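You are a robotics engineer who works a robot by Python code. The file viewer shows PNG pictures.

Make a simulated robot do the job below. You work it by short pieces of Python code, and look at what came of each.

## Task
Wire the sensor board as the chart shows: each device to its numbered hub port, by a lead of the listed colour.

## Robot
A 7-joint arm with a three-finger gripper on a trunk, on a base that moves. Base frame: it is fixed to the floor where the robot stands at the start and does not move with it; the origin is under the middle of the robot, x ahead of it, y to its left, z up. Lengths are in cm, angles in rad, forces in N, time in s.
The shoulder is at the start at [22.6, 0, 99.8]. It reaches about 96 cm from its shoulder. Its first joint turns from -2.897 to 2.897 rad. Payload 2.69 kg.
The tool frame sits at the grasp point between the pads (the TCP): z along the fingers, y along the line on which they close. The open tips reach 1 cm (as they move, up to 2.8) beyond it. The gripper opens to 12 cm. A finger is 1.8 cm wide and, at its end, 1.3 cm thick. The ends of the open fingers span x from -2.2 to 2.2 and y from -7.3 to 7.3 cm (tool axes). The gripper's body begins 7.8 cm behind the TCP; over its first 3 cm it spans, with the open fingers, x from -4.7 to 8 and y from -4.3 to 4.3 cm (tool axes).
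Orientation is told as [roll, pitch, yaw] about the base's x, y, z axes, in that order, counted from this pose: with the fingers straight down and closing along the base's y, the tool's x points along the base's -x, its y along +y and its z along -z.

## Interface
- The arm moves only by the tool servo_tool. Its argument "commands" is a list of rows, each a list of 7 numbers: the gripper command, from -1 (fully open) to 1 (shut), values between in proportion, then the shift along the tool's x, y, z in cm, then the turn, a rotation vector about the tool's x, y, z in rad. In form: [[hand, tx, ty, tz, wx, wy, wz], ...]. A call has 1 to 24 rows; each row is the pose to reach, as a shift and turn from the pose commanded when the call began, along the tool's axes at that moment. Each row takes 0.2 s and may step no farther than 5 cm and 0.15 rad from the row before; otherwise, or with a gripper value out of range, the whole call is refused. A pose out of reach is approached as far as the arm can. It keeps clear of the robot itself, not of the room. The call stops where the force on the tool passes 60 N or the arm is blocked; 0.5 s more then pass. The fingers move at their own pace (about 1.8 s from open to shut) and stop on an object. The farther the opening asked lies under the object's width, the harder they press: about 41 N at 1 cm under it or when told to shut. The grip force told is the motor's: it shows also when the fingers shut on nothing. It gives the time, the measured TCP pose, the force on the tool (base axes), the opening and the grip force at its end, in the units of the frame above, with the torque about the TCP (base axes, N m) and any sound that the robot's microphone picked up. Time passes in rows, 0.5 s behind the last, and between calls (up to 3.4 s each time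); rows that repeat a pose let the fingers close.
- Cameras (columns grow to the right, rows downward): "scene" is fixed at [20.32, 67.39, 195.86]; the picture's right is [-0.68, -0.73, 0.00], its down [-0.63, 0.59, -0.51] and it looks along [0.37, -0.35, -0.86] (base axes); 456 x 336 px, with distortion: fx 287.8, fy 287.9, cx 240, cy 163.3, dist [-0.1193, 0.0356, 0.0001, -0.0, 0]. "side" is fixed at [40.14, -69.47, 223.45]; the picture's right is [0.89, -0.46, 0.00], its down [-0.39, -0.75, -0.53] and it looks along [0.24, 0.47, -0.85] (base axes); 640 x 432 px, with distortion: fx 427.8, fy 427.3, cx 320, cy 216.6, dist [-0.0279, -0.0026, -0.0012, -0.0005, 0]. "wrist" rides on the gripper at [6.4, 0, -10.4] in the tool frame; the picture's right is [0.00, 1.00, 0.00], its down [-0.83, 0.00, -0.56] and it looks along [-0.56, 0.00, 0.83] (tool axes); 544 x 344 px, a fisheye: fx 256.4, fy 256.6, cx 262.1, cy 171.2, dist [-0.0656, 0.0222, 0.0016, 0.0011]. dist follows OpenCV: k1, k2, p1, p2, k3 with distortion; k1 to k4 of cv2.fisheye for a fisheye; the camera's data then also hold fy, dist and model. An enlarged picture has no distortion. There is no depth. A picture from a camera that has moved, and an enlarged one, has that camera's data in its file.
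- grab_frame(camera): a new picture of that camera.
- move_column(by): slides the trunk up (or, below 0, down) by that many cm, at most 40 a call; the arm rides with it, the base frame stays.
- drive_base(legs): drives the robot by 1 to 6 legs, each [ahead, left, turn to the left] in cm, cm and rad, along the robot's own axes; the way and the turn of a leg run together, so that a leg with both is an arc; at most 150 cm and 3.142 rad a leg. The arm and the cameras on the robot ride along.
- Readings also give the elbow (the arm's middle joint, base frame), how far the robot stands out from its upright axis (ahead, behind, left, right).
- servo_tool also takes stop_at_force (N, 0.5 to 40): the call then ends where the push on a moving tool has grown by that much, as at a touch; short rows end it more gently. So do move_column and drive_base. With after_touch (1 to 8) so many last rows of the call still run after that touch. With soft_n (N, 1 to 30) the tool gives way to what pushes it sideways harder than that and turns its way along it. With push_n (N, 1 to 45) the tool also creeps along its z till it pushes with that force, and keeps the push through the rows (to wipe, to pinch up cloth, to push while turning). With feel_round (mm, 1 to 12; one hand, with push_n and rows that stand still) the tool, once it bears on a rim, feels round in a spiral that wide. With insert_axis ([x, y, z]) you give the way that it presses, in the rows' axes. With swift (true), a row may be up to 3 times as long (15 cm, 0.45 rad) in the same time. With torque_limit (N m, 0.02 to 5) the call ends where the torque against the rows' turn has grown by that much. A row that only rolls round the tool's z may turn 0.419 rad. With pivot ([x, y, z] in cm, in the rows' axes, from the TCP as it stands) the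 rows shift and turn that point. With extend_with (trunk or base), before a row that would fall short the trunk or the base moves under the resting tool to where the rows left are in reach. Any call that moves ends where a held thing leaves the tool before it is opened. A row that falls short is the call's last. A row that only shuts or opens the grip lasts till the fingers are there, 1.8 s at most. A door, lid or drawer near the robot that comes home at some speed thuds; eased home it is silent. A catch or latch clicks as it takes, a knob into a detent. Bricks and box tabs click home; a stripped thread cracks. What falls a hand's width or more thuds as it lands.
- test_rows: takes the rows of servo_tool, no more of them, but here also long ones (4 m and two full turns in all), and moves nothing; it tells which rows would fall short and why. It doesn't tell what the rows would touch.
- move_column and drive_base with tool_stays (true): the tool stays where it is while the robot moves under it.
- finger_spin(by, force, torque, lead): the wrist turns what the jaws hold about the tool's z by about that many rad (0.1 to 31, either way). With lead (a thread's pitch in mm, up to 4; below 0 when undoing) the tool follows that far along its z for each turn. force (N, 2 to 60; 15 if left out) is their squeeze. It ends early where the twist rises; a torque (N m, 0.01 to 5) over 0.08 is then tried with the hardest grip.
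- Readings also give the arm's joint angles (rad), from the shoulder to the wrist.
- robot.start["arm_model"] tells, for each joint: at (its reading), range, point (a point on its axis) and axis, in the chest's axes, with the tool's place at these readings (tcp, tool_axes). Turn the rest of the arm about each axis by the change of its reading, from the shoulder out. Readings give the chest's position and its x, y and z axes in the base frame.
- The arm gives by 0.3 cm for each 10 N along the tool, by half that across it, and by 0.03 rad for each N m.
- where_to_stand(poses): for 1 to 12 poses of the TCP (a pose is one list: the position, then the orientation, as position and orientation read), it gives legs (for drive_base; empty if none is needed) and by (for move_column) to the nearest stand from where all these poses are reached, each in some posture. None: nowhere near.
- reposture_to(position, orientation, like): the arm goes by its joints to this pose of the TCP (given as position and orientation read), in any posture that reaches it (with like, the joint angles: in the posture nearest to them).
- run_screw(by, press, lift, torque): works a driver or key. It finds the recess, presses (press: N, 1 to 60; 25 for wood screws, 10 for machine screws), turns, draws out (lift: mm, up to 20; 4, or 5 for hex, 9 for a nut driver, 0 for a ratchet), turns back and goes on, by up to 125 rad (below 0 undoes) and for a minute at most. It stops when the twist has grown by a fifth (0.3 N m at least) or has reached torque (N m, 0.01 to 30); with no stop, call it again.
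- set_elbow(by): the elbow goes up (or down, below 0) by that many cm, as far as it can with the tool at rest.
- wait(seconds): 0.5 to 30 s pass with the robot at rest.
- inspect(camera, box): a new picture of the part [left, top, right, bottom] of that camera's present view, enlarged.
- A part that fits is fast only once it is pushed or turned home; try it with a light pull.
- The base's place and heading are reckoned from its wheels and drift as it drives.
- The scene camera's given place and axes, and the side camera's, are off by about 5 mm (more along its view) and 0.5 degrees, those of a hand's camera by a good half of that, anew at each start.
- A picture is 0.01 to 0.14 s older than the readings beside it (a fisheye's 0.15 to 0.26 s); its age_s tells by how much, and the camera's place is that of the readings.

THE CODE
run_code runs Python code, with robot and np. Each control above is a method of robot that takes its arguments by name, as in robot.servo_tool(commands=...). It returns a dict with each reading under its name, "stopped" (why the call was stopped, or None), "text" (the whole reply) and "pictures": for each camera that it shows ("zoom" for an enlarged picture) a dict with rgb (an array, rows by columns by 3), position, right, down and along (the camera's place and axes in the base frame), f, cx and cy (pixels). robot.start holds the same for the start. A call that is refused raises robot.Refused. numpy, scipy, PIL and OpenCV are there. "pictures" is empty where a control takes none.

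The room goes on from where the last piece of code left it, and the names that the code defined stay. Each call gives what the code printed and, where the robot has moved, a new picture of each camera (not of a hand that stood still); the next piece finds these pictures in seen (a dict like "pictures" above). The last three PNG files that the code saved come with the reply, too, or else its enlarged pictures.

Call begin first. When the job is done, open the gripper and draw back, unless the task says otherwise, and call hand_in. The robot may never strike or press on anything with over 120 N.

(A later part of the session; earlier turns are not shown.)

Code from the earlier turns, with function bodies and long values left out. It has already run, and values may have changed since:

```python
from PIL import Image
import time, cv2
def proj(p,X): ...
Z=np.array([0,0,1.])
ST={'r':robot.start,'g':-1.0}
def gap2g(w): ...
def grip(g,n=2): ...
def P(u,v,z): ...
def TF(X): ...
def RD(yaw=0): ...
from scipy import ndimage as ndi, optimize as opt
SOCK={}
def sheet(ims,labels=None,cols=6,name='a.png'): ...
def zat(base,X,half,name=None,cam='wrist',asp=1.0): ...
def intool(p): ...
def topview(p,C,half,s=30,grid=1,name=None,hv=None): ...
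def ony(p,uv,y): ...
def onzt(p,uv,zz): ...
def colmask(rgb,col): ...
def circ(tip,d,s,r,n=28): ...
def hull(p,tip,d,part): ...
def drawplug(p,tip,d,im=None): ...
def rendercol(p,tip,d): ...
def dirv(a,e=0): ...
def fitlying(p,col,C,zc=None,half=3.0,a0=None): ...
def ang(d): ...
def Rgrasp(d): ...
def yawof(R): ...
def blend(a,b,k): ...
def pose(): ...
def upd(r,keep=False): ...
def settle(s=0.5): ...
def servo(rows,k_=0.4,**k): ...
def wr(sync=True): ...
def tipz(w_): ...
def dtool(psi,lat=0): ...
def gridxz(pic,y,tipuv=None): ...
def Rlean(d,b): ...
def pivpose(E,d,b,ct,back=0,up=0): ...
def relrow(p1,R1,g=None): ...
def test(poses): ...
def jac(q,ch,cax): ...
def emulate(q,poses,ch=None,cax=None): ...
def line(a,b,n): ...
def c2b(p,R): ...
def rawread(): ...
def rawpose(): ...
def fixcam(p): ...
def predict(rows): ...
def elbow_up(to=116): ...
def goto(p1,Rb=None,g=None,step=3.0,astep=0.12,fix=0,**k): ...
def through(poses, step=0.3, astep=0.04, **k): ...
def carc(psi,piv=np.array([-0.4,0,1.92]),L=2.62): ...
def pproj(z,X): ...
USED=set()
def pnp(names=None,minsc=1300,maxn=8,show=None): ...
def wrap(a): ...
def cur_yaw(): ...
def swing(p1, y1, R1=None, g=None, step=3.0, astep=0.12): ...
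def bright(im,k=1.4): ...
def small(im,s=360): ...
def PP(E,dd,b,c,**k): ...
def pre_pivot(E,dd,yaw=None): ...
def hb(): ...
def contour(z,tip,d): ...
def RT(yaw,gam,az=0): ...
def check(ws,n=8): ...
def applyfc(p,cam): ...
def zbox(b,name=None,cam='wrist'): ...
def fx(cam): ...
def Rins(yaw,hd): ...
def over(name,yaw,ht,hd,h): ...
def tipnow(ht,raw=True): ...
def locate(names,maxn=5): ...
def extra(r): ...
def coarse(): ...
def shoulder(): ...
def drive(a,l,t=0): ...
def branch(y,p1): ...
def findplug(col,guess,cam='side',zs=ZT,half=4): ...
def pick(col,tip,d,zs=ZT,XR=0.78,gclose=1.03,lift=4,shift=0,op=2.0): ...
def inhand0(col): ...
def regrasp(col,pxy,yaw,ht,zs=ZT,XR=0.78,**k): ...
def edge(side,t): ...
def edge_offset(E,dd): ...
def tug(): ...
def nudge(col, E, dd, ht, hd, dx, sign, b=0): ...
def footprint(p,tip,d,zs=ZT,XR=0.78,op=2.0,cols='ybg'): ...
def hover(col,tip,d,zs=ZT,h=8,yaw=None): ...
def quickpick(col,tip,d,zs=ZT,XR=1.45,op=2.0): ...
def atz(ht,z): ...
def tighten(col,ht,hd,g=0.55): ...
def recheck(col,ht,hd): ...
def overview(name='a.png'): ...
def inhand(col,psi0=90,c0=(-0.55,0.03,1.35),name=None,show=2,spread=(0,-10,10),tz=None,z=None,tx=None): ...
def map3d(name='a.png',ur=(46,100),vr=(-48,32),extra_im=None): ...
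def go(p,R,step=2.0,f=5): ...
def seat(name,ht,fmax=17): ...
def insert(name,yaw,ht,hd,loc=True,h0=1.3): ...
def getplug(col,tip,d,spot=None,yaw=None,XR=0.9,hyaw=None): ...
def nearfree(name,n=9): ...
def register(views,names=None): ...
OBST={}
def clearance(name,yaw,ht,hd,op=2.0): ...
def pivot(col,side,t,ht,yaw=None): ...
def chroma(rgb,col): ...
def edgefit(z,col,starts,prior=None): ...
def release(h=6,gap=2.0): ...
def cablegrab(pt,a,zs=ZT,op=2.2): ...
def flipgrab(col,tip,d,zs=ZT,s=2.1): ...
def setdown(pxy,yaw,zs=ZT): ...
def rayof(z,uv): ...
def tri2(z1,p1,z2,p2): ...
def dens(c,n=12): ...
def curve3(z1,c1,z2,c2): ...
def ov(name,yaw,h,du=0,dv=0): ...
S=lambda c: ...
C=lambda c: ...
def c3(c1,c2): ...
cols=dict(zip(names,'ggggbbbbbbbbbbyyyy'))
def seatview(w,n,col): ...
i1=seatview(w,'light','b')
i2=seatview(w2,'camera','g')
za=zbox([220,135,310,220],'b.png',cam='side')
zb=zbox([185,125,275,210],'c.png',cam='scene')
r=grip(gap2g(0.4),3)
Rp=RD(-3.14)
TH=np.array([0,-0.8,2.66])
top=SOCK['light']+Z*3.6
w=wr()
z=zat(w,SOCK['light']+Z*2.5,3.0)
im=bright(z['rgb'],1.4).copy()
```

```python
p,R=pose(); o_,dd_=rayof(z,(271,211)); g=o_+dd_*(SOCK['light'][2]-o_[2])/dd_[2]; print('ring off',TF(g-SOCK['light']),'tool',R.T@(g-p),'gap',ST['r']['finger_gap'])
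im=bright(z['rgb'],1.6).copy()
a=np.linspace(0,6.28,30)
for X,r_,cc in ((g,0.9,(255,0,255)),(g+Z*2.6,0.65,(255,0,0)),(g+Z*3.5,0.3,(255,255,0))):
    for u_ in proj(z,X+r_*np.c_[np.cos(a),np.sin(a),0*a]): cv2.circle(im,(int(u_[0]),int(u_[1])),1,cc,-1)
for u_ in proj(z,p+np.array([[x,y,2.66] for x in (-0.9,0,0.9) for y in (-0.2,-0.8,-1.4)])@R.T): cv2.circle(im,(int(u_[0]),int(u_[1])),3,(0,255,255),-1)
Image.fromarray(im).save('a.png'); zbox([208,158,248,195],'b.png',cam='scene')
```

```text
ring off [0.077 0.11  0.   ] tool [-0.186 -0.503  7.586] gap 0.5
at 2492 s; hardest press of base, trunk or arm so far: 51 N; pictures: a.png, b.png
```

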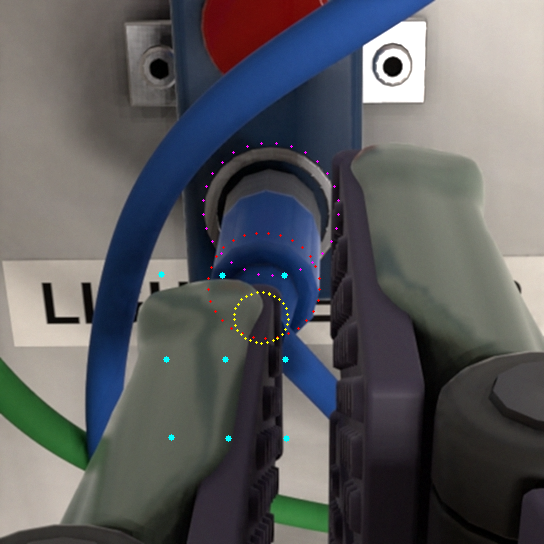

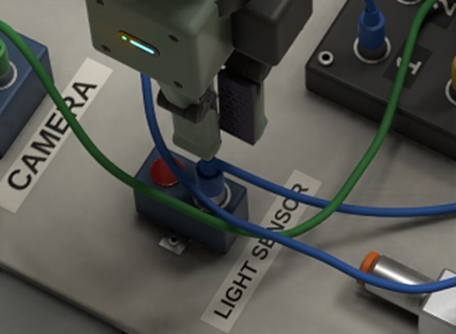

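```python
servo([[ST['g'],-0.1,0.18,0,0,0,0],[ST['g'],-0.19,0.35,0,0,0,0],[ST['g'],-0.19,0.35,0,0,0,0]],k_=0); settle(); print('tool',pose()[1].T@(g-rawpose()[0]))
r=servo([[ST['g'],0,0,0.1*k,0,0,0] for k in range(1,20)],stop_at_force=2.5); r=settle(); print('touch',rawpose()[0][2]-SOCK['light'][2]-2.66,r['mean force'],extra(r))
zbox([208,158,248,195],'b.png',cam='scene')
for k in range(7):
    r=servo([[ST['g'],0,0,0.08,0,0,0]]*3,k_=0); F=np.array(r.get('mean force',r['force'])); print(round(rawpose()[0][2]-SOCK['light'][2]-2.66,3),F,extra(r))
    if F[2]>9.5 or np.hypot(F[0],F[1])>5: break
zbox([208,158,248,195],'c.png',cam='scene')
p,R=pose(); goto(p+Z*2.0,step=0.5); settle()
```

```text
tool [ 0.062 -1.107  7.598]
touch 3.6284763605013346 [0.16, 0.01, 0.14] []
3.588 [0.51 0.19 0.12] []
3.588 [0.1  0.81 0.38] []
3.578 [-0.1  -0.07  2.44] []
3.578 [ 0.22 -0.15  2.53] []
3.578 [0.21 0.3  5.36] []
3.558 [0.07 0.56 5.84] []
3.558 [-0.06  0.29  6.66] []
at 2504 s; hardest press of base, trunk or arm so far: 51 N; pictures: scene, wrist, side, b.png, c.png
```

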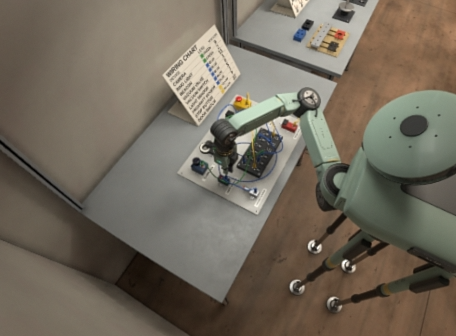

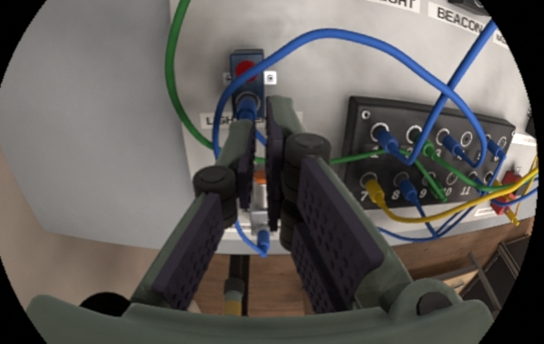

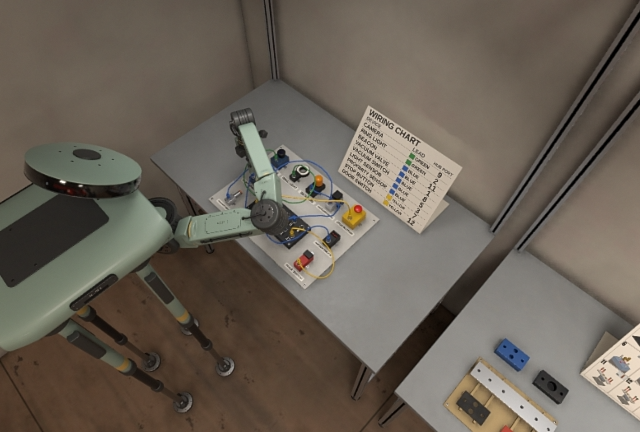

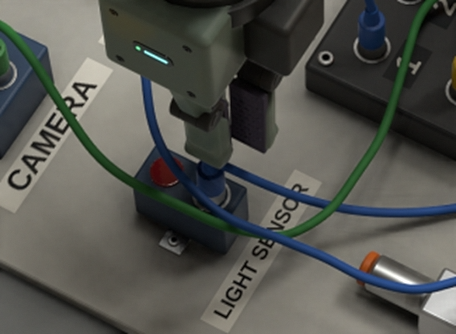

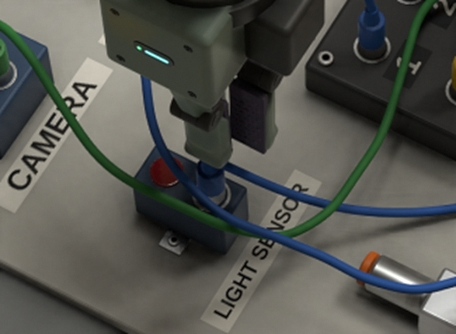

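```python
p,R=pose(); print('tool',R.T@(g-rawpose()[0]))
c=R.T@(g-rawpose()[0]); servo([[ST['g'],c[0],(c[1]+0.85)*0.8,0,0,0,0]]*2,k_=0); settle(); print('tool',R.T@(g-rawpose()[0]))
r=servo([[ST['g'],0,0,0.15*k,0,0,0] for k in range(1,20)],stop_at_force=2.5); r=settle(); print('touch',rawpose()[0][2]-SOCK['light'][2]-2.66,r['mean force'])
for k in range(12):
    r=servo([[ST['g'],0,0,0.11,0,0,0]]*3,k_=0); F=np.array(r.get('mean force',r['force'])); print(round(rawpose()[0][2]-SOCK['light'][2]-2.66,3),F,extra(r))
    if F[2]>13 or np.hypot(F[0],F[1])>5: break
p,R=pose(); goto(p+Z*2.5,step=0.5); go(pose()[0]+Z*11,R,step=1.2,f=3)
go(P(72,32,108),RD(-3.14),step=2,f=4); go(P(74,28,90),RD(-3.14),step=1.5,f=4); settle(); i3=seatview(wr(),'light','b')
sheet([i1,i3],['before','after'],name='a.png')
```

```text
tool [ 0.075 -1.173  7.769]
tool [ 0.143 -0.899  7.899]
touch 3.6284763605013346 [0.21, 0.09, 0.36]
3.528 [-0.01 -0.23  0.22] []
3.488 [-0.06  0.22  2.6 ] []
3.488 [0.2  0.17 4.55] []
3.448 [0.46 0.77 4.89] []
3.408 [0.04 0.61 7.06] []
3.338 [-0.05  0.52  9.6 ] []
3.328 [ 0.88  0.96 11.3 ] []
3.378 [ 0.99  0.4  15.56] []
at 2537 s; hardest press of base, trunk or arm so far: 51 N; pictures: scene, wrist, side, a.png
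```

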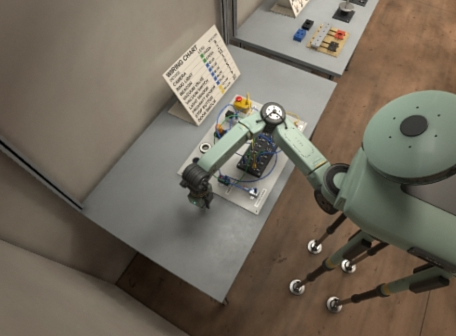

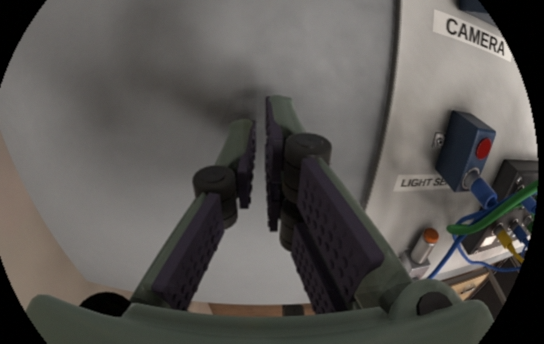

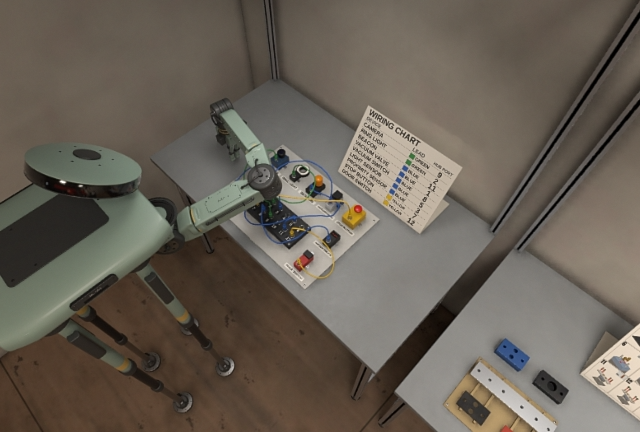

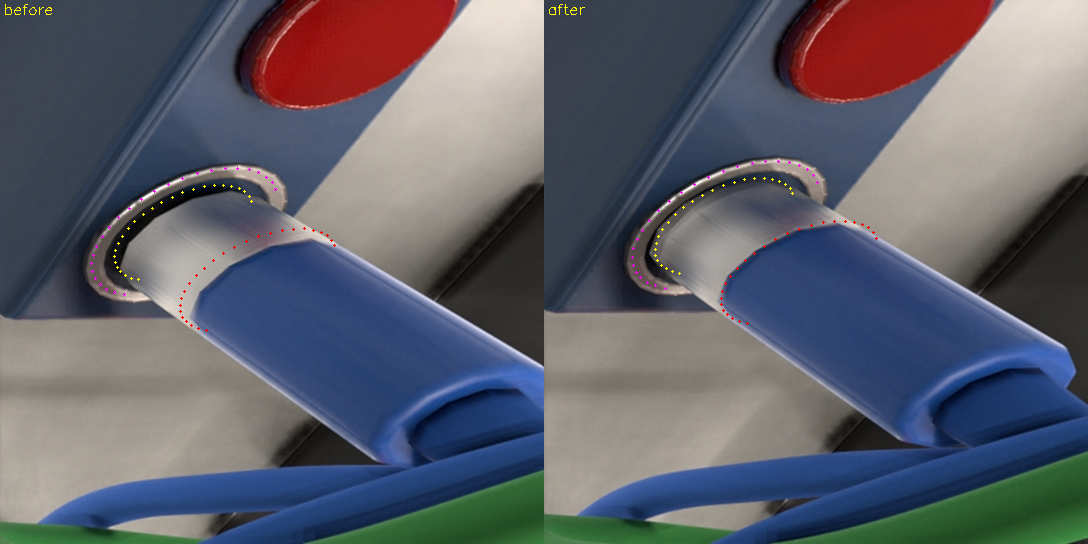

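```python
go(P(76,31,106),RD(-2.6),step=2,f=4); grip(gap2g(2.5),3); swing(P(84,24,107),-0.75)
ht=np.array([-0.7,0,4.3]); hd=np.array([0,0,1.]); print(TF(SOCK['camera']),TF(OBST['lens'][0]))
USED.discard('camera'); print([(y,clearance('camera',y,ht,hd,op=2.3)) for y in (-0.75,-0.5,-0.3,-0.1)]); USED.add('camera')
go(*ov('camera',-0.75,11),step=1.5,f=3); settle(); a=wr()['rgb']
go(*ov('camera',-0.75,3.2),step=0.8,f=2.5); settle()
Image.fromarray(a).save('a.png'); zbox([182,50,342,210],'b.png'); zbox([178,140,222,182],'c.png',cam='scene')
```

```text
[84.367 13.187 89.575] [87.235 13.279 91.89 ]
[(-0.75, (-0.82, 'lens')), (-0.5, (-0.38, 'lens')), (-0.3, (-0.14, 'lens')), (-0.1, (0.01, 'lens'))]
at 2558 s; hardest press of base, trunk or arm so far: 51 N; pictures: scene, wrist, side, a.png, b.png, c.png
```

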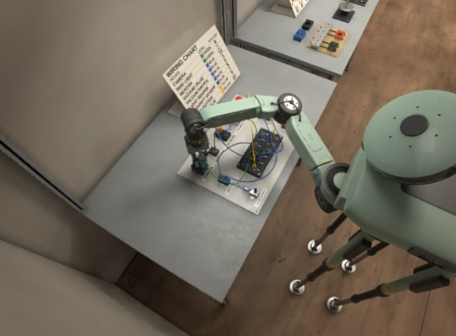

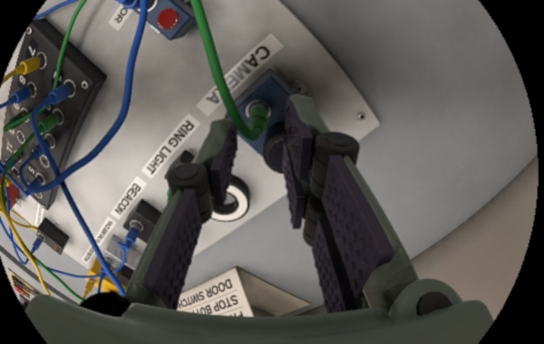

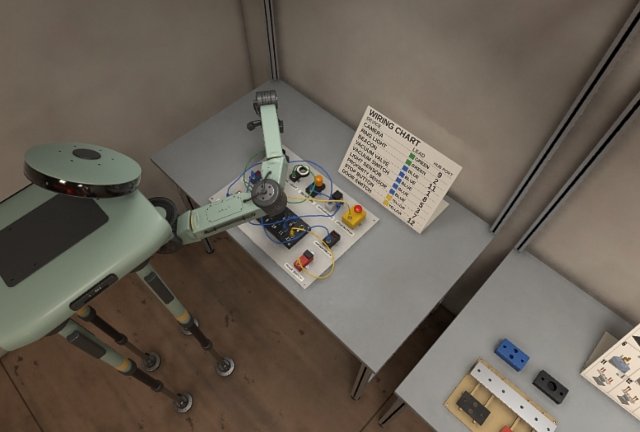

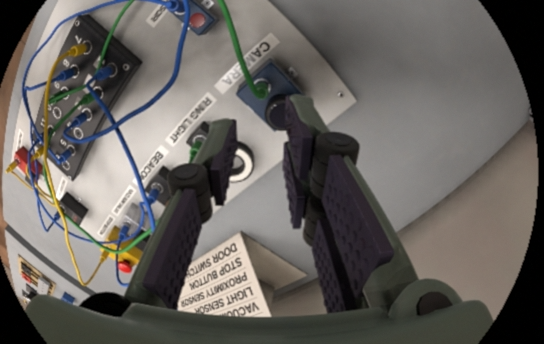

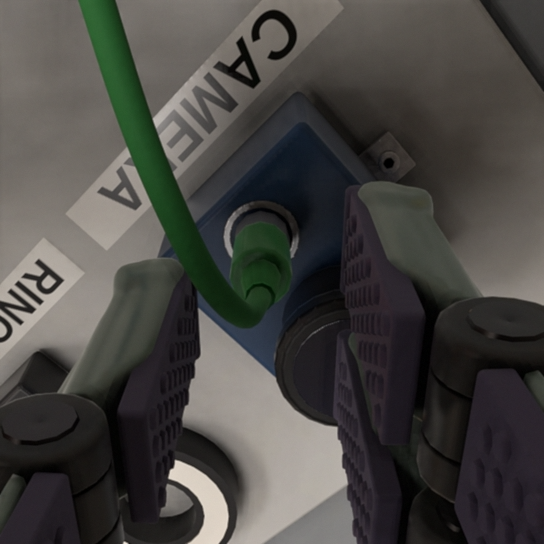

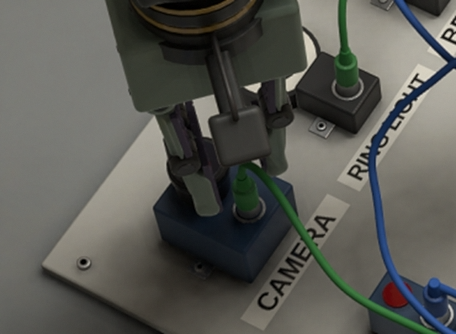

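```python
ht=np.array([-0.8,0,4.3])
USED.discard('camera'); print([(y,clearance('camera',y,ht,hd,op=2.2)) for y in (0,0.15,0.3)]); USED.add('camera')
go(*ov('camera',0.2,3.0),step=0.8,f=2.5); grip(gap2g(2.1),3); settle(); print(ST['r']['joint angles'],ST['r']['elbow'])
z=zat(wr(),SOCK['camera']+Z*1.0,2.6); im=bright(z['rgb'],1.6).copy(); a=np.linspace(0,6.28,30)
for X,r_,cc in ((SOCK['camera'],0.9,(255,0,255)),(SOCK['camera']+Z*2.5,0.65,(255,0,0))):
    for u_ in proj(z,X+r_*np.c_[np.cos(a),np.sin(a),0*a]): cv2.circle(im,(int(u_[0]),int(u_[1])),1,cc,-1)
Image.fromarray(im).save('a.png'); p,R=pose(); print(R.T@(SOCK['camera']-p),R.T@(SOCK['camera']-rawpose()[0]))
```

```text
[(0, (0.2, 'lens')), (0.15, (0.38, 'lens')), (0.3, (0.58, 'lens'))]
[0.71, 1.805, -1.367, 1.602, -1.33, 1.759, -2.386] [61.55, 5.59, 112.67]
[-0.801  0.179  7.372] [-0.874  0.343  7.353]
at 2562 s; hardest press of base, trunk or arm so far: 51 N; pictures: scene, wrist, side, a.png
```

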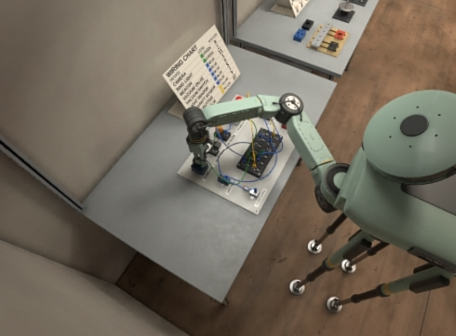

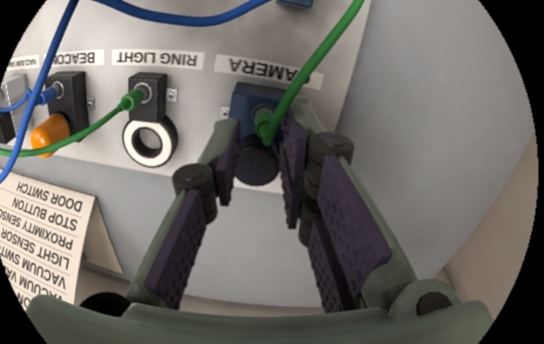

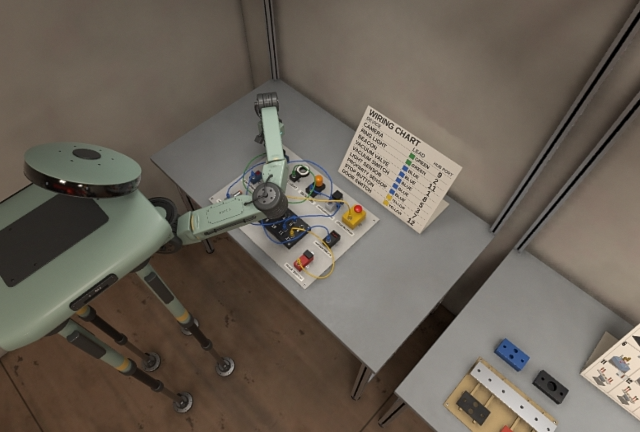

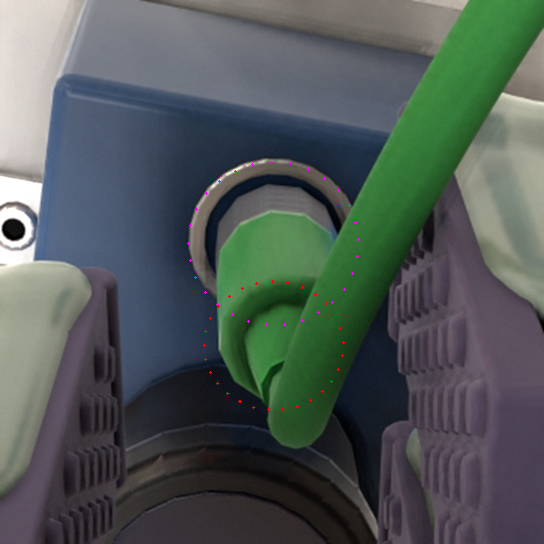

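```python
upd(settle()); goto(*ov('camera',0.22,3.0,0,0.08),k_=0); settle()
r=goto(*ov('camera',0.22,-0.75,0,0.08),step=0.4,stop_at_force=2.5); r2=settle(); print(r['stopped'],r2['mean force'])
p,R=rawpose(); print(R.T@(SOCK['camera']-p))
zbox([202,95,322,215],'a.png')
```

```text
None [-0.6, 0.13, 0.07]
[-0.705 -0.244  3.537]
at 2566 s; hardest press of base, trunk or arm so far: 51 N; pictures: scene, wrist, side, a.png
```

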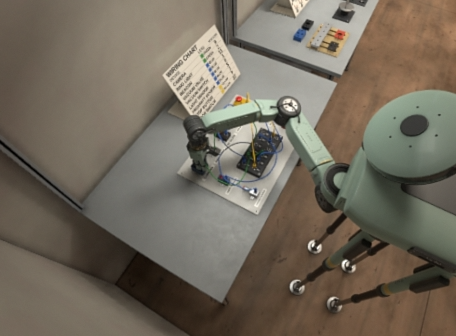

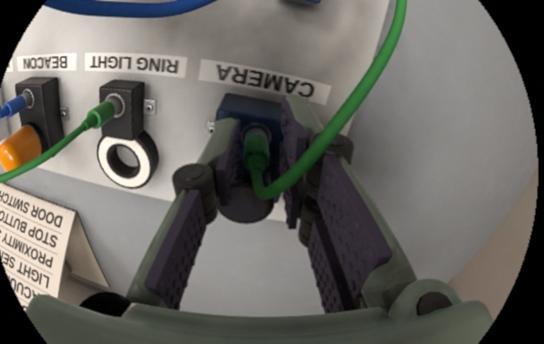

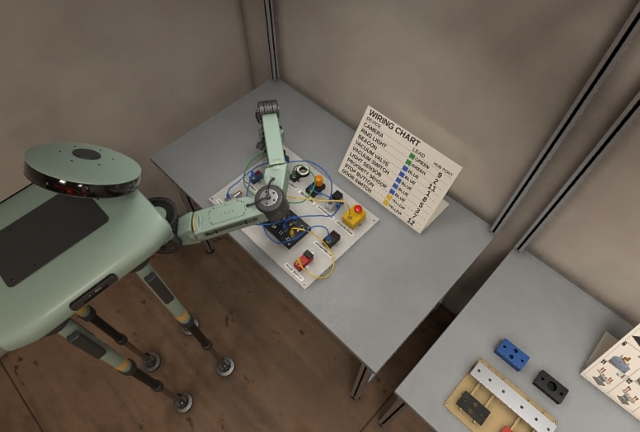

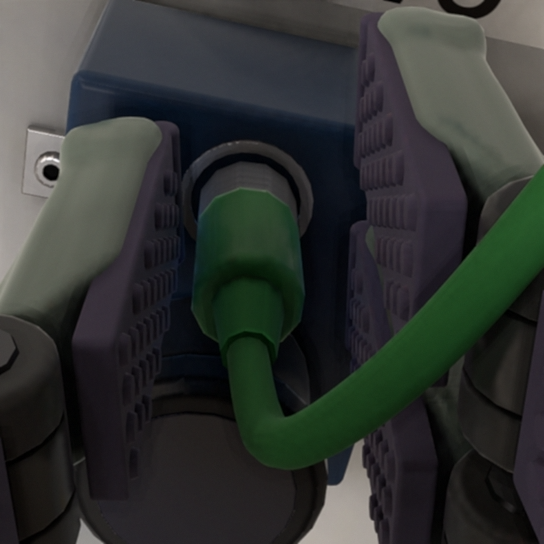

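```python
servo([[ST['g'],0,-0.11,0,0,0,0],[ST['g'],0,-0.2,0,0,0,0],[ST['g'],0,-0.2,0,0,0,0]],k_=0); settle(); p,R=rawpose(); print(R.T@(SOCK['camera']-p))
r=grip(gap2g(1.0),3); r=settle(); F=np.array(r['mean force']); print(r['finger_gap'],r['gripper_force'],F)
if np.hypot(*F[:2])>1.5:
    s_=pose()[1].T@np.r_[F[:2],0]*0.02; servo([[ST['g'],*s_,0,0,0]]*2,k_=0)
r=grip(gap2g(0.5),3); r=settle(); F=np.array(r['mean force']); print(r['finger_gap'],r['gripper_force'],F); z0=rawpose()[0][2]
for k in range(12):
    r=servo([[ST['g'],0,0,0.1,0,0,0]]*3,k_=0); F=np.array(r.get('mean force',r['force'])); print(round(rawpose()[0][2]-z0,3),F,extra(r))
    if F[2]>12.5 or np.hypot(F[0],F[1])>6: break
servo([[ST['g'],0,0,-max(F[2],0)*0.04,0,0,0]]*3,k_=0); r=settle(); print('eased',round(rawpose()[0][2]-z0,3),r['mean force'])
zbox([202,95,322,215],'a.png')
```

```text
[-0.718 -0.117  3.497]
1.25 11.1 [-0.92  0.04  0.33]
1.25 23.0 [-0.04 -0.23 -0.03]
0.0 [ 0.11 -0.09  2.53] []
0.0 [0.24 0.12 4.71] []
0.0 [ 0.64 -0.09  6.46] []
-0.04 [ 1.31 -0.83  7.61] []
-0.14 [ 0.73 -0.38  8.87] []
-0.14 [ 0.29 -0.4   9.96] []
-0.14 [ 0.42 -0.39 10.13] []
-0.15 [-0.17 -3.35 14.48] []
eased -0.14 [0.03, -2.86, 2.15]
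at 2577 s; hardest press of base, trunk or arm so far: 51 N; pictures: scene, wrist, side, a.png
```

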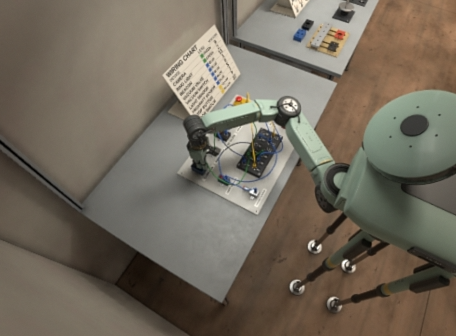

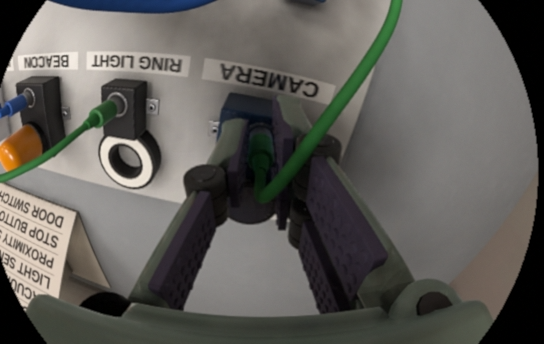

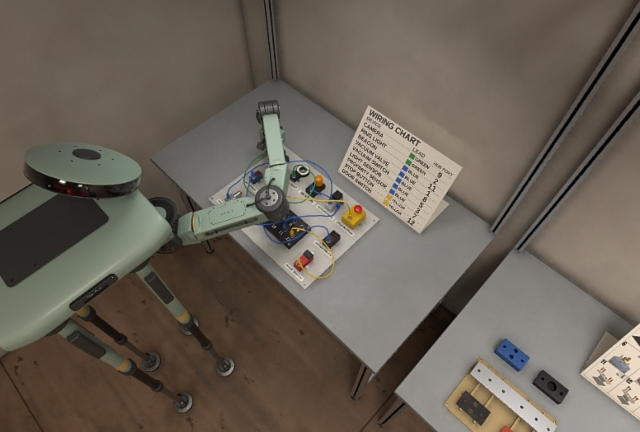

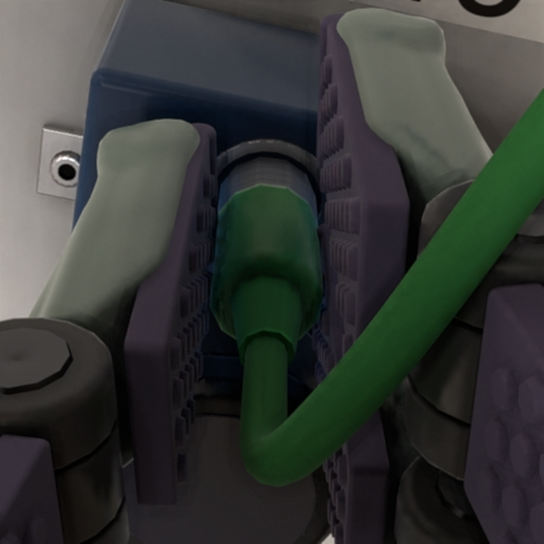

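```python
r=grip(gap2g(2.2),3); upd(r); p,R=pose()
go(p+Z*2.2,R,step=0.6,f=2.5); settle(); a=wr()['rgb']
go(*ov('camera',-0.5,1.8),step=0.6,f=2.5); settle(); b=wr()['rgb']
go(*ov('camera',-0.5,12),step=0.9,f=2.5)
go(P(85,30,107),RD(-0.8),step=2,f=3); swing(P(86,33,104),-3.14); go(P(86.5,28,90),RD(-3.14),step=1.5,f=4); settle()
i4=seatview(wr(),'camera','g'); sheet([i2,i4],['before','after'],name='a.png')
```

```text
at 2606 s; hardest press of base, trunk or arm so far: 51 N; pictures: scene, wrist, side, a.png
```

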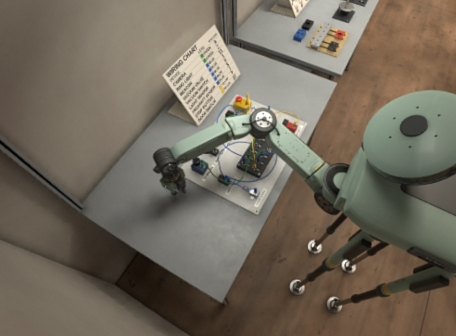

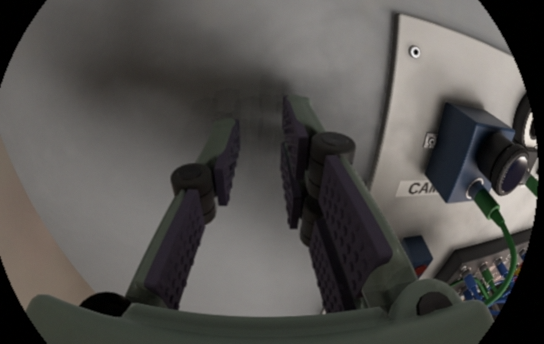

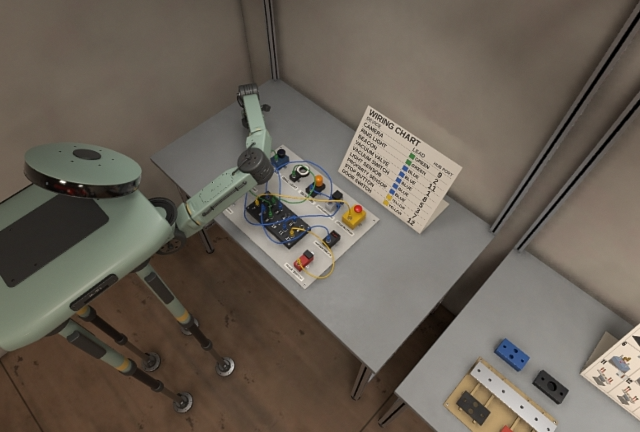

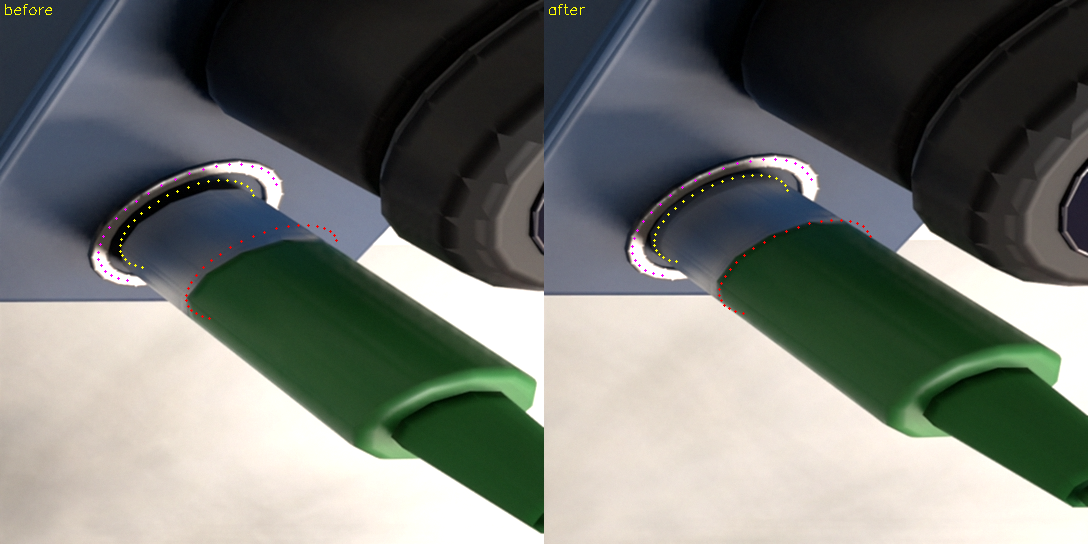

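```python
def seat2(w,n,col,sz=300):
    z=zat(w,SOCK[n]+Z*0.6,1.6); rgb=z['rgb'].astype(np.float32); Gs=ndi.gaussian_filter(rgb.min(2),1.5)
    c=np.array(z['position'])-SOCK[n]; el=np.degrees(np.arcsin(c[2]/np.linalg.norm(c))); c[2]=0; c/=np.linalg.norm(c); sd=np.cross(Z,c); aa=np.linspace(-1.9,1.9,41); best=(-1e9,)
    U=np.outer(np.cos(aa),c)+np.outer(np.sin(aa),sd)
    for st,ra,rb in ((0.05,0.9,0.5),(0.012,0.07,0.06)):
        B=SOCK[n] if st==0.05 else best[1]
        for a in np.arange(-ra,ra+.001,st):
            for b in np.arange(-rb,rb+.001,st):
                X0=B+a*c+b*sd; uv=proj(z,np.concatenate([X0+r_*U for r_ in (0.70,0.83,1.0)])); v=ndi.map_coordinates(Gs,[uv[:,1],uv[:,0]],order=1,mode='nearest').reshape(3,-1)
                sc=np.mean(np.clip(v[1]-(v[0]+v[2])/2,-60,60))
                if sc>best[0]: best=(sc,X0)
    X0=best[1]; im=bright(z['rgb'],1.5).copy()
    for r_,h_,cc in ((0.83,0,(255,0,255)),(0.65,0.8,(255,0,0))):
        for u_ in proj(z,X0+h_*Z+r_*U)[::2]: cv2.circle(im,(int(u_[0]),int(u_[1])),2,cc,-1)
    h,w_=im.shape[:2]; m=min(h,w_); im=im[(h-m)//2:(h+m)//2,(w_-m)//2:(w_+m)//2]
    return cv2.resize(im,(sz,sz),interpolation=cv2.INTER_AREA),'%s el%.0f'%(n,el)
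def survey(ns,name):
    settle(); w=wr(); o=[]
    for n in ns:
        try: o.append(seat2(w,n,cols[n]))
        except Exception as e: print(n,'not in view')
    sheet([x[0] for x in o],[x[1] for x in o],cols=5,name=name)
go(P(84,33,98),RD(-3.6),step=2,f=4); swing(P(80,27,100),-4.4)
survey(['ring','beacon','valve','stop','1','2','3','5','7','8','9','11','12','vac','door'],'a.png')
```

```text
ring not in view
beacon not in view
valve not in view
stop not in view
1 not in view
2 not in view
3 not in view
5 not in view
7 not in view
8 not in view
9 not in view
11 not in view
12 not in view
vac not in view
door not in view
Traceback (most recent call last):
  File "code217", line 24, in <module>
    survey(['ring','beacon','valve','stop','1','2','3','5','7','8','9','11','12','vac','door'],'a.png')
    ~~~~~~^^^^^^^^^^^^^^^^^^^^^^^^^^^^^^^^^^^^^^^^^^^^^^^^^^^^^^^^^^^^^^^^^^^^^^^^^^^^^^^^^^^^^^^^^^^^^
  File "code217", line 22, in survey
    sheet([x[0] for x in o],[x[1] for x in o],cols=5,name=name)
    ~~~~~^^^^^^^^^^^^^^^^^^^^^^^^^^^^^^^^^^^^^^^^^^^^^^^^^^^^^^
  File "code12", line 32, in sheet
    h=max(i.shape[0] for i in ims); wd=max(i.shape[1] for i in ims); rows=(len(ims)+cols-1)//cols
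ValueError: max() iterable argument is empty
at 2613 s; hardest press of base, trunk or arm so far: 51 N; pictures: scene, wrist, side
```

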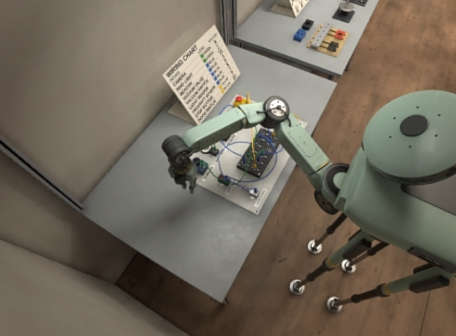

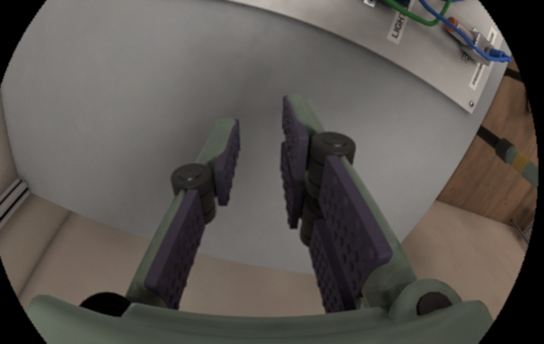

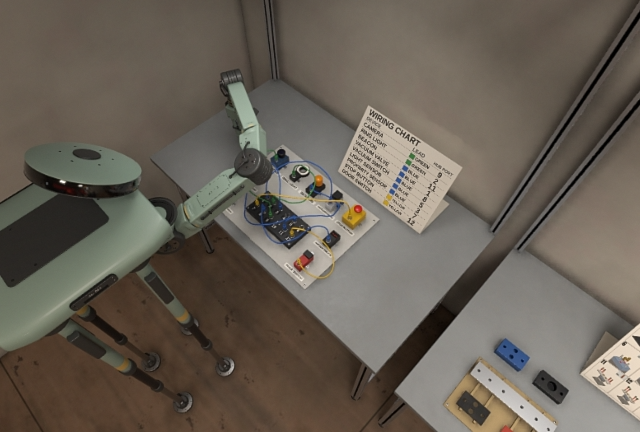

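```python
grip(gap2g(0.6),2); swing(P(74,24,104),-3.05)
survey(['ring','beacon','valve','stop','1','2','3','5','7','8','9','11','12','vac','door'],'a.png')
```

```text
stop not in view
at 2618 s; hardest press of base, trunk or arm so far: 51 N; pictures: scene, wrist, side, a.png
```

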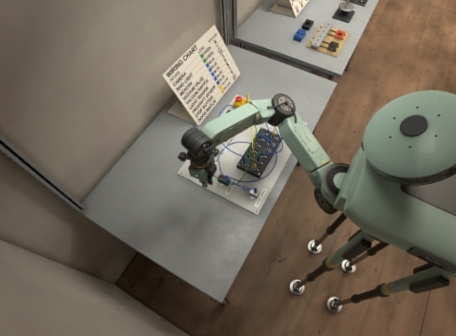

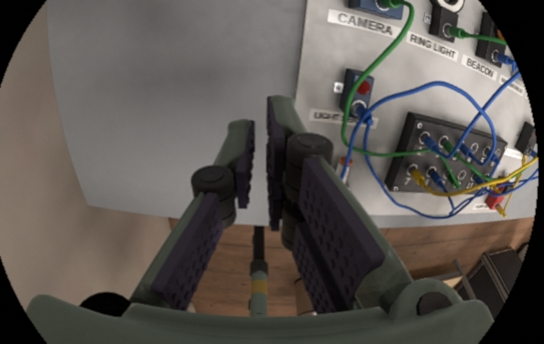

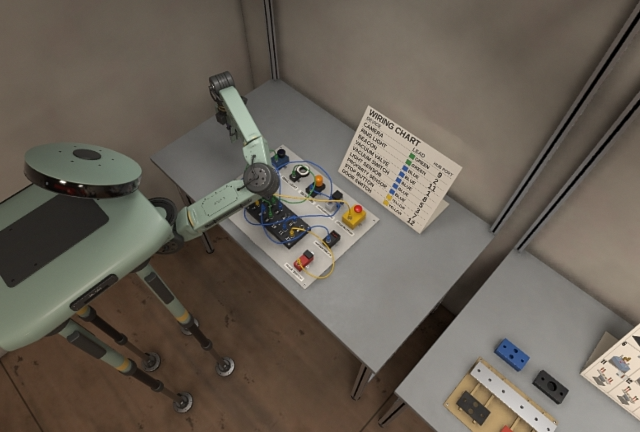

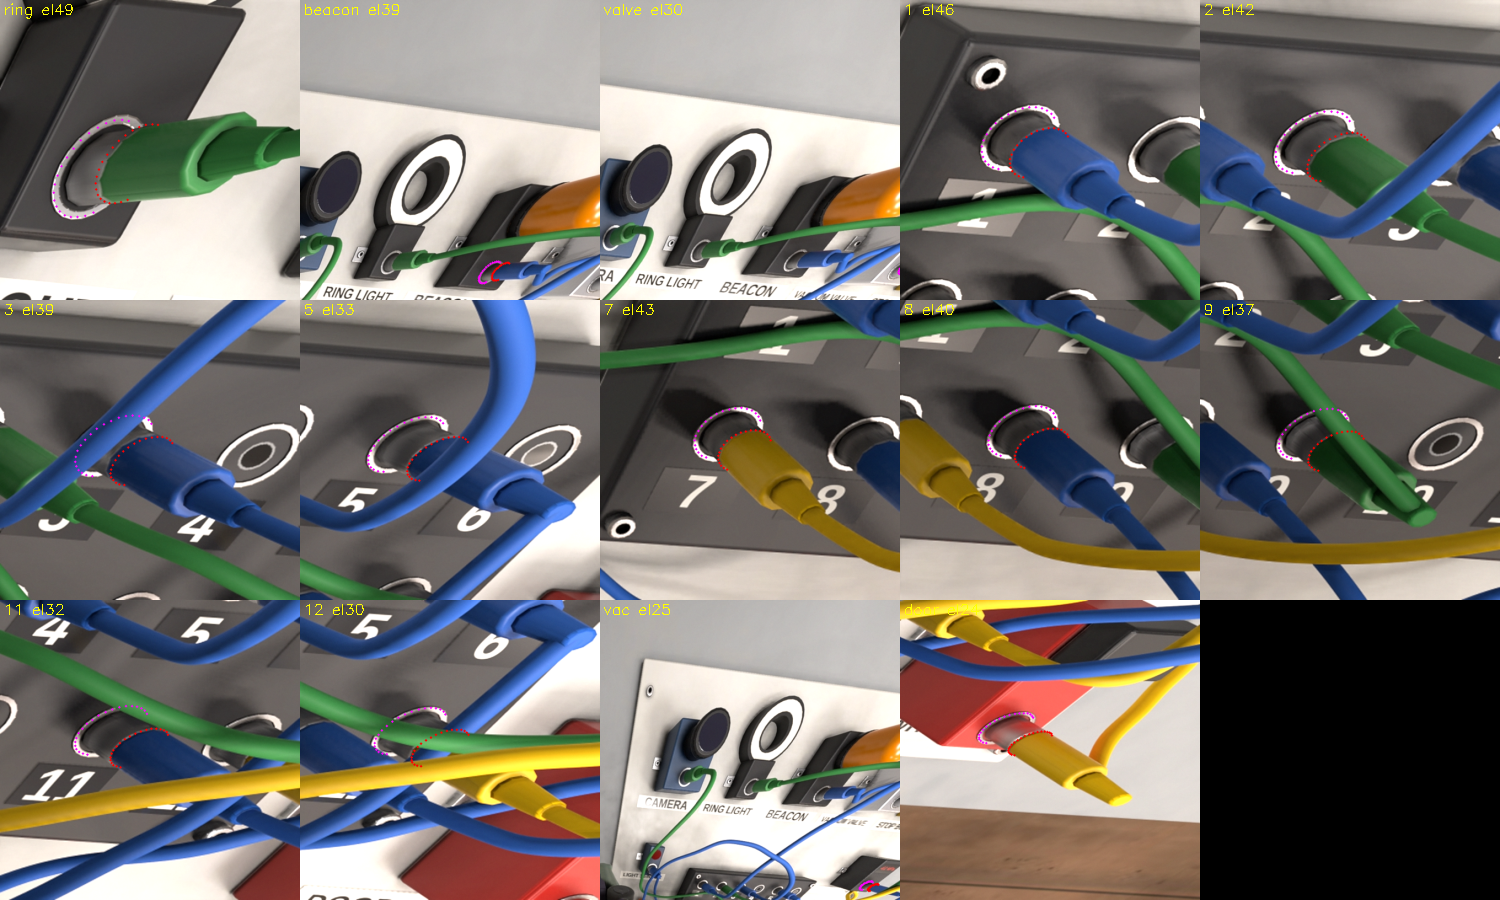

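```python
go(P(88,24,104),RD(-2.9),step=2.5,f=4); go(P(90,21,100),RD(-2.85),step=2,f=3)
survey(['ring','beacon','valve','stop','vac'],'a.png')
go(P(86,20,114),RD(-2.85),step=2.5,f=3); go(P(80,-2,113),RD(-2.9),step=2.5,f=3)
survey(['beacon','valve','stop','vac','12'],'b.png')
```

```text
at 2643 s; hardest press of base, trunk or arm so far: 51 N; pictures: scene, wrist, side, a.png, b.png
```

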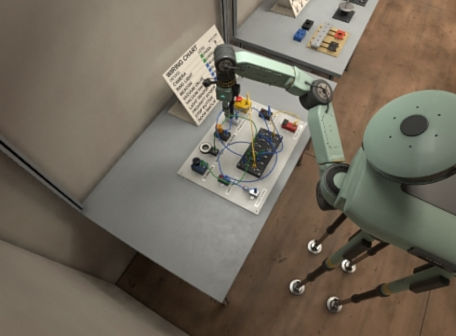

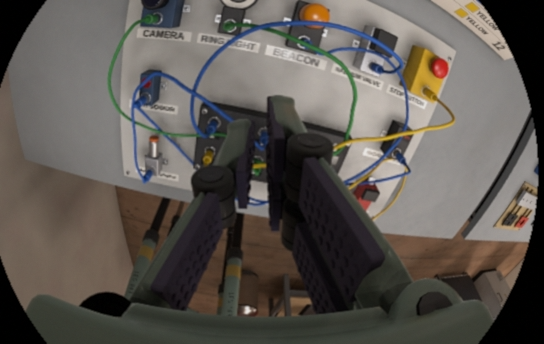

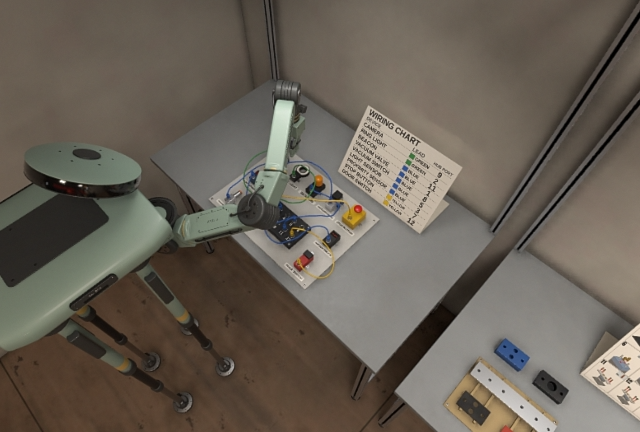

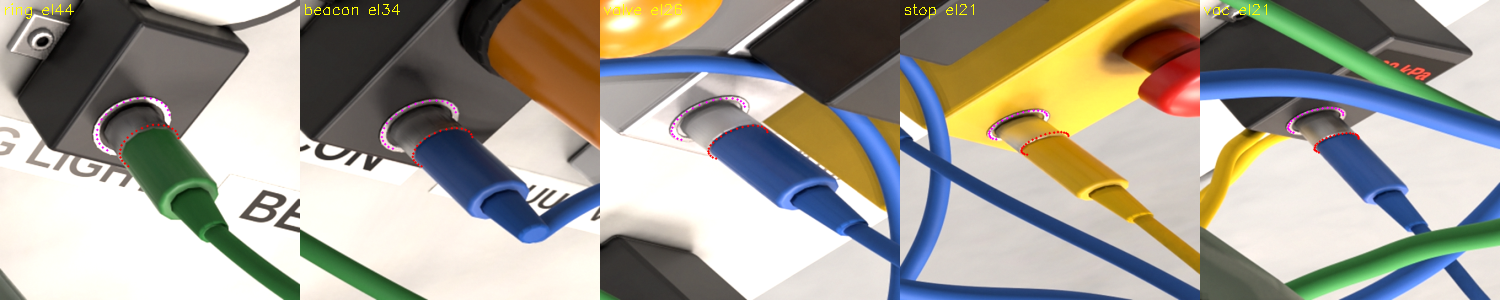

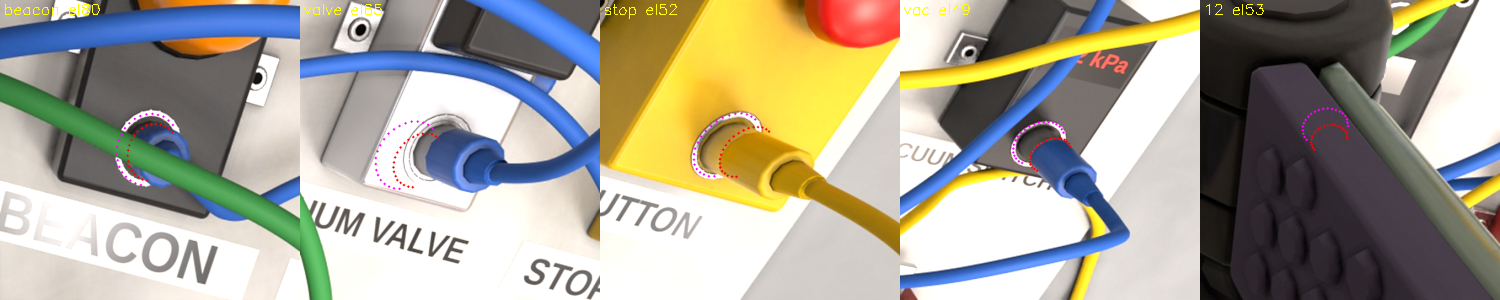

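```python
go(P(72,-3,111),RD(-3.3),step=2.5,f=3); settle(); w=wr(); o=[]
for n in ['12','door']:
    try: o.append(seat2(w,n,'y',480))
    except Exception as e: print(n,'not in view')
go(P(86,12,113),RD(-2.85),step=2.5,f=3); go(P(91,14,100),RD(-2.85),step=1.5,f=2.5); settle(); w=wr()
o.append(seat2(w,'stop','y',480))
sheet([x[0] for x in o],[x[1] for x in o],cols=3,name='a.png')
```

```text
at 2663 s; hardest press of base, trunk or arm so far: 51 N; pictures: scene, wrist, side, a.png
```

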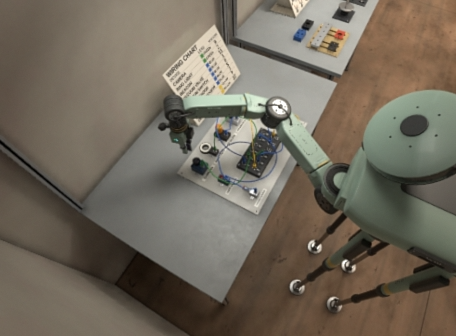

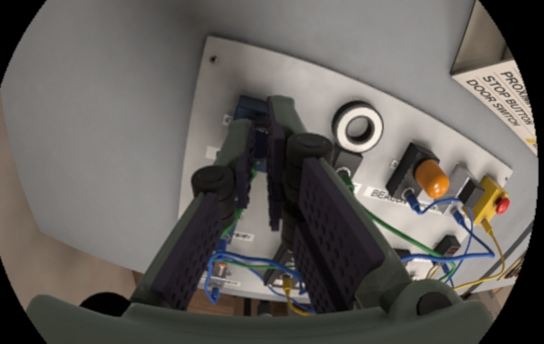

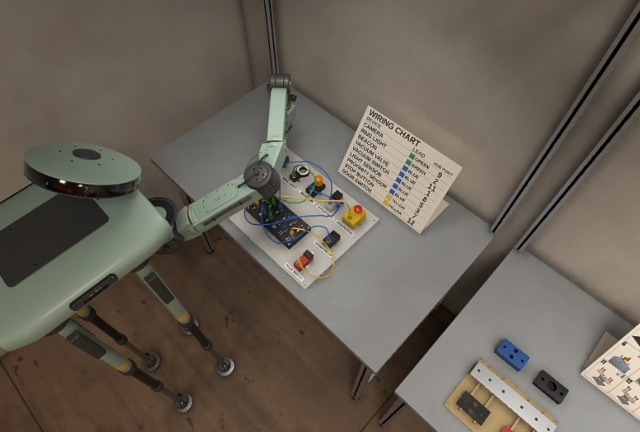

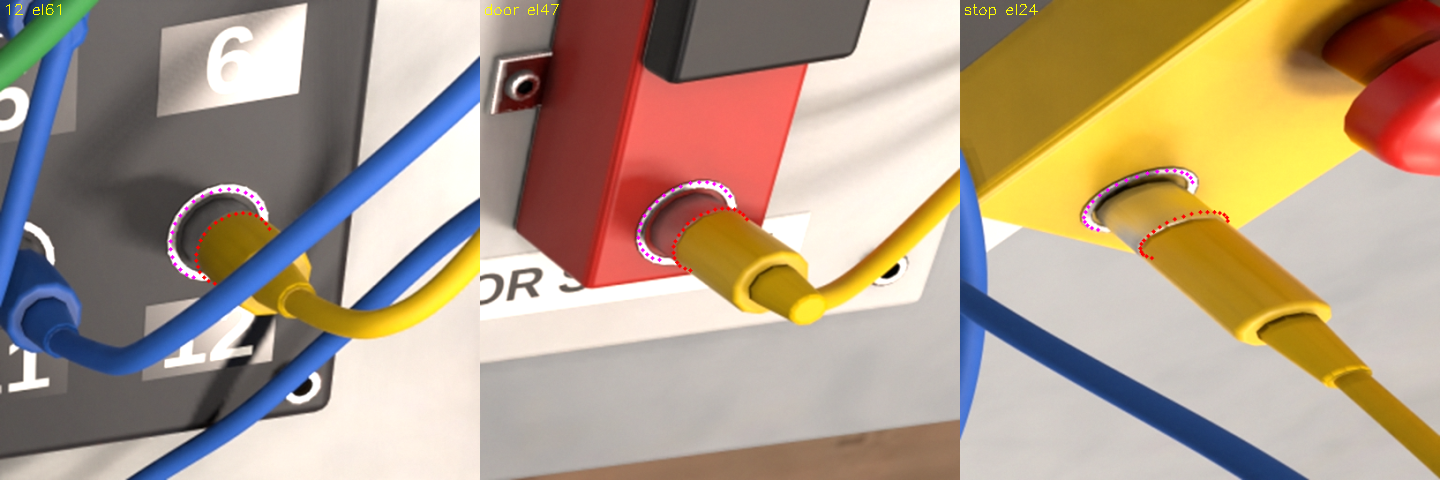

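```python
go(P(90,15,113),RD(-2.85),step=1.8,f=3); grip(gap2g(2.6),3)
ht=np.array([-0.75,0,4.3]); hd=np.array([0,0,1.])
USED.discard('stop'); print([(y,clearance('stop',y,ht,hd,op=2.2)) for y in (-0.7,-0.55,-0.4)]); USED.add('stop')
go(P(84,-5,113),RD(-1.9),step=2.5,f=3); go(*ov('stop',-1.0,17),step=2,f=3)
go(*ov('stop',-1.0,11),step=1.2,f=2.5); settle(); a=wr()['rgb']
go(*ov('stop',-1.0,3.2),step=0.8,f=2.5); settle()
Image.fromarray(a).save('a.png'); zbox([182,50,342,210],'b.png'); print(ST['r']['joint angles'],ST['r']['elbow'])
```

```text
[(-0.7, (0.32, 'mush')), (-0.55, (0.65, 'mush')), (-0.4, (0.97, 'mush'))]
[1.143, 1.792, -1.407, 1.143, -1.435, 1.808, -2.094] [54.7, -7.69, 112.03]
at 2695 s; hardest press of base, trunk or arm so far: 51 N; pictures: scene, wrist, side, a.png, b.png
```

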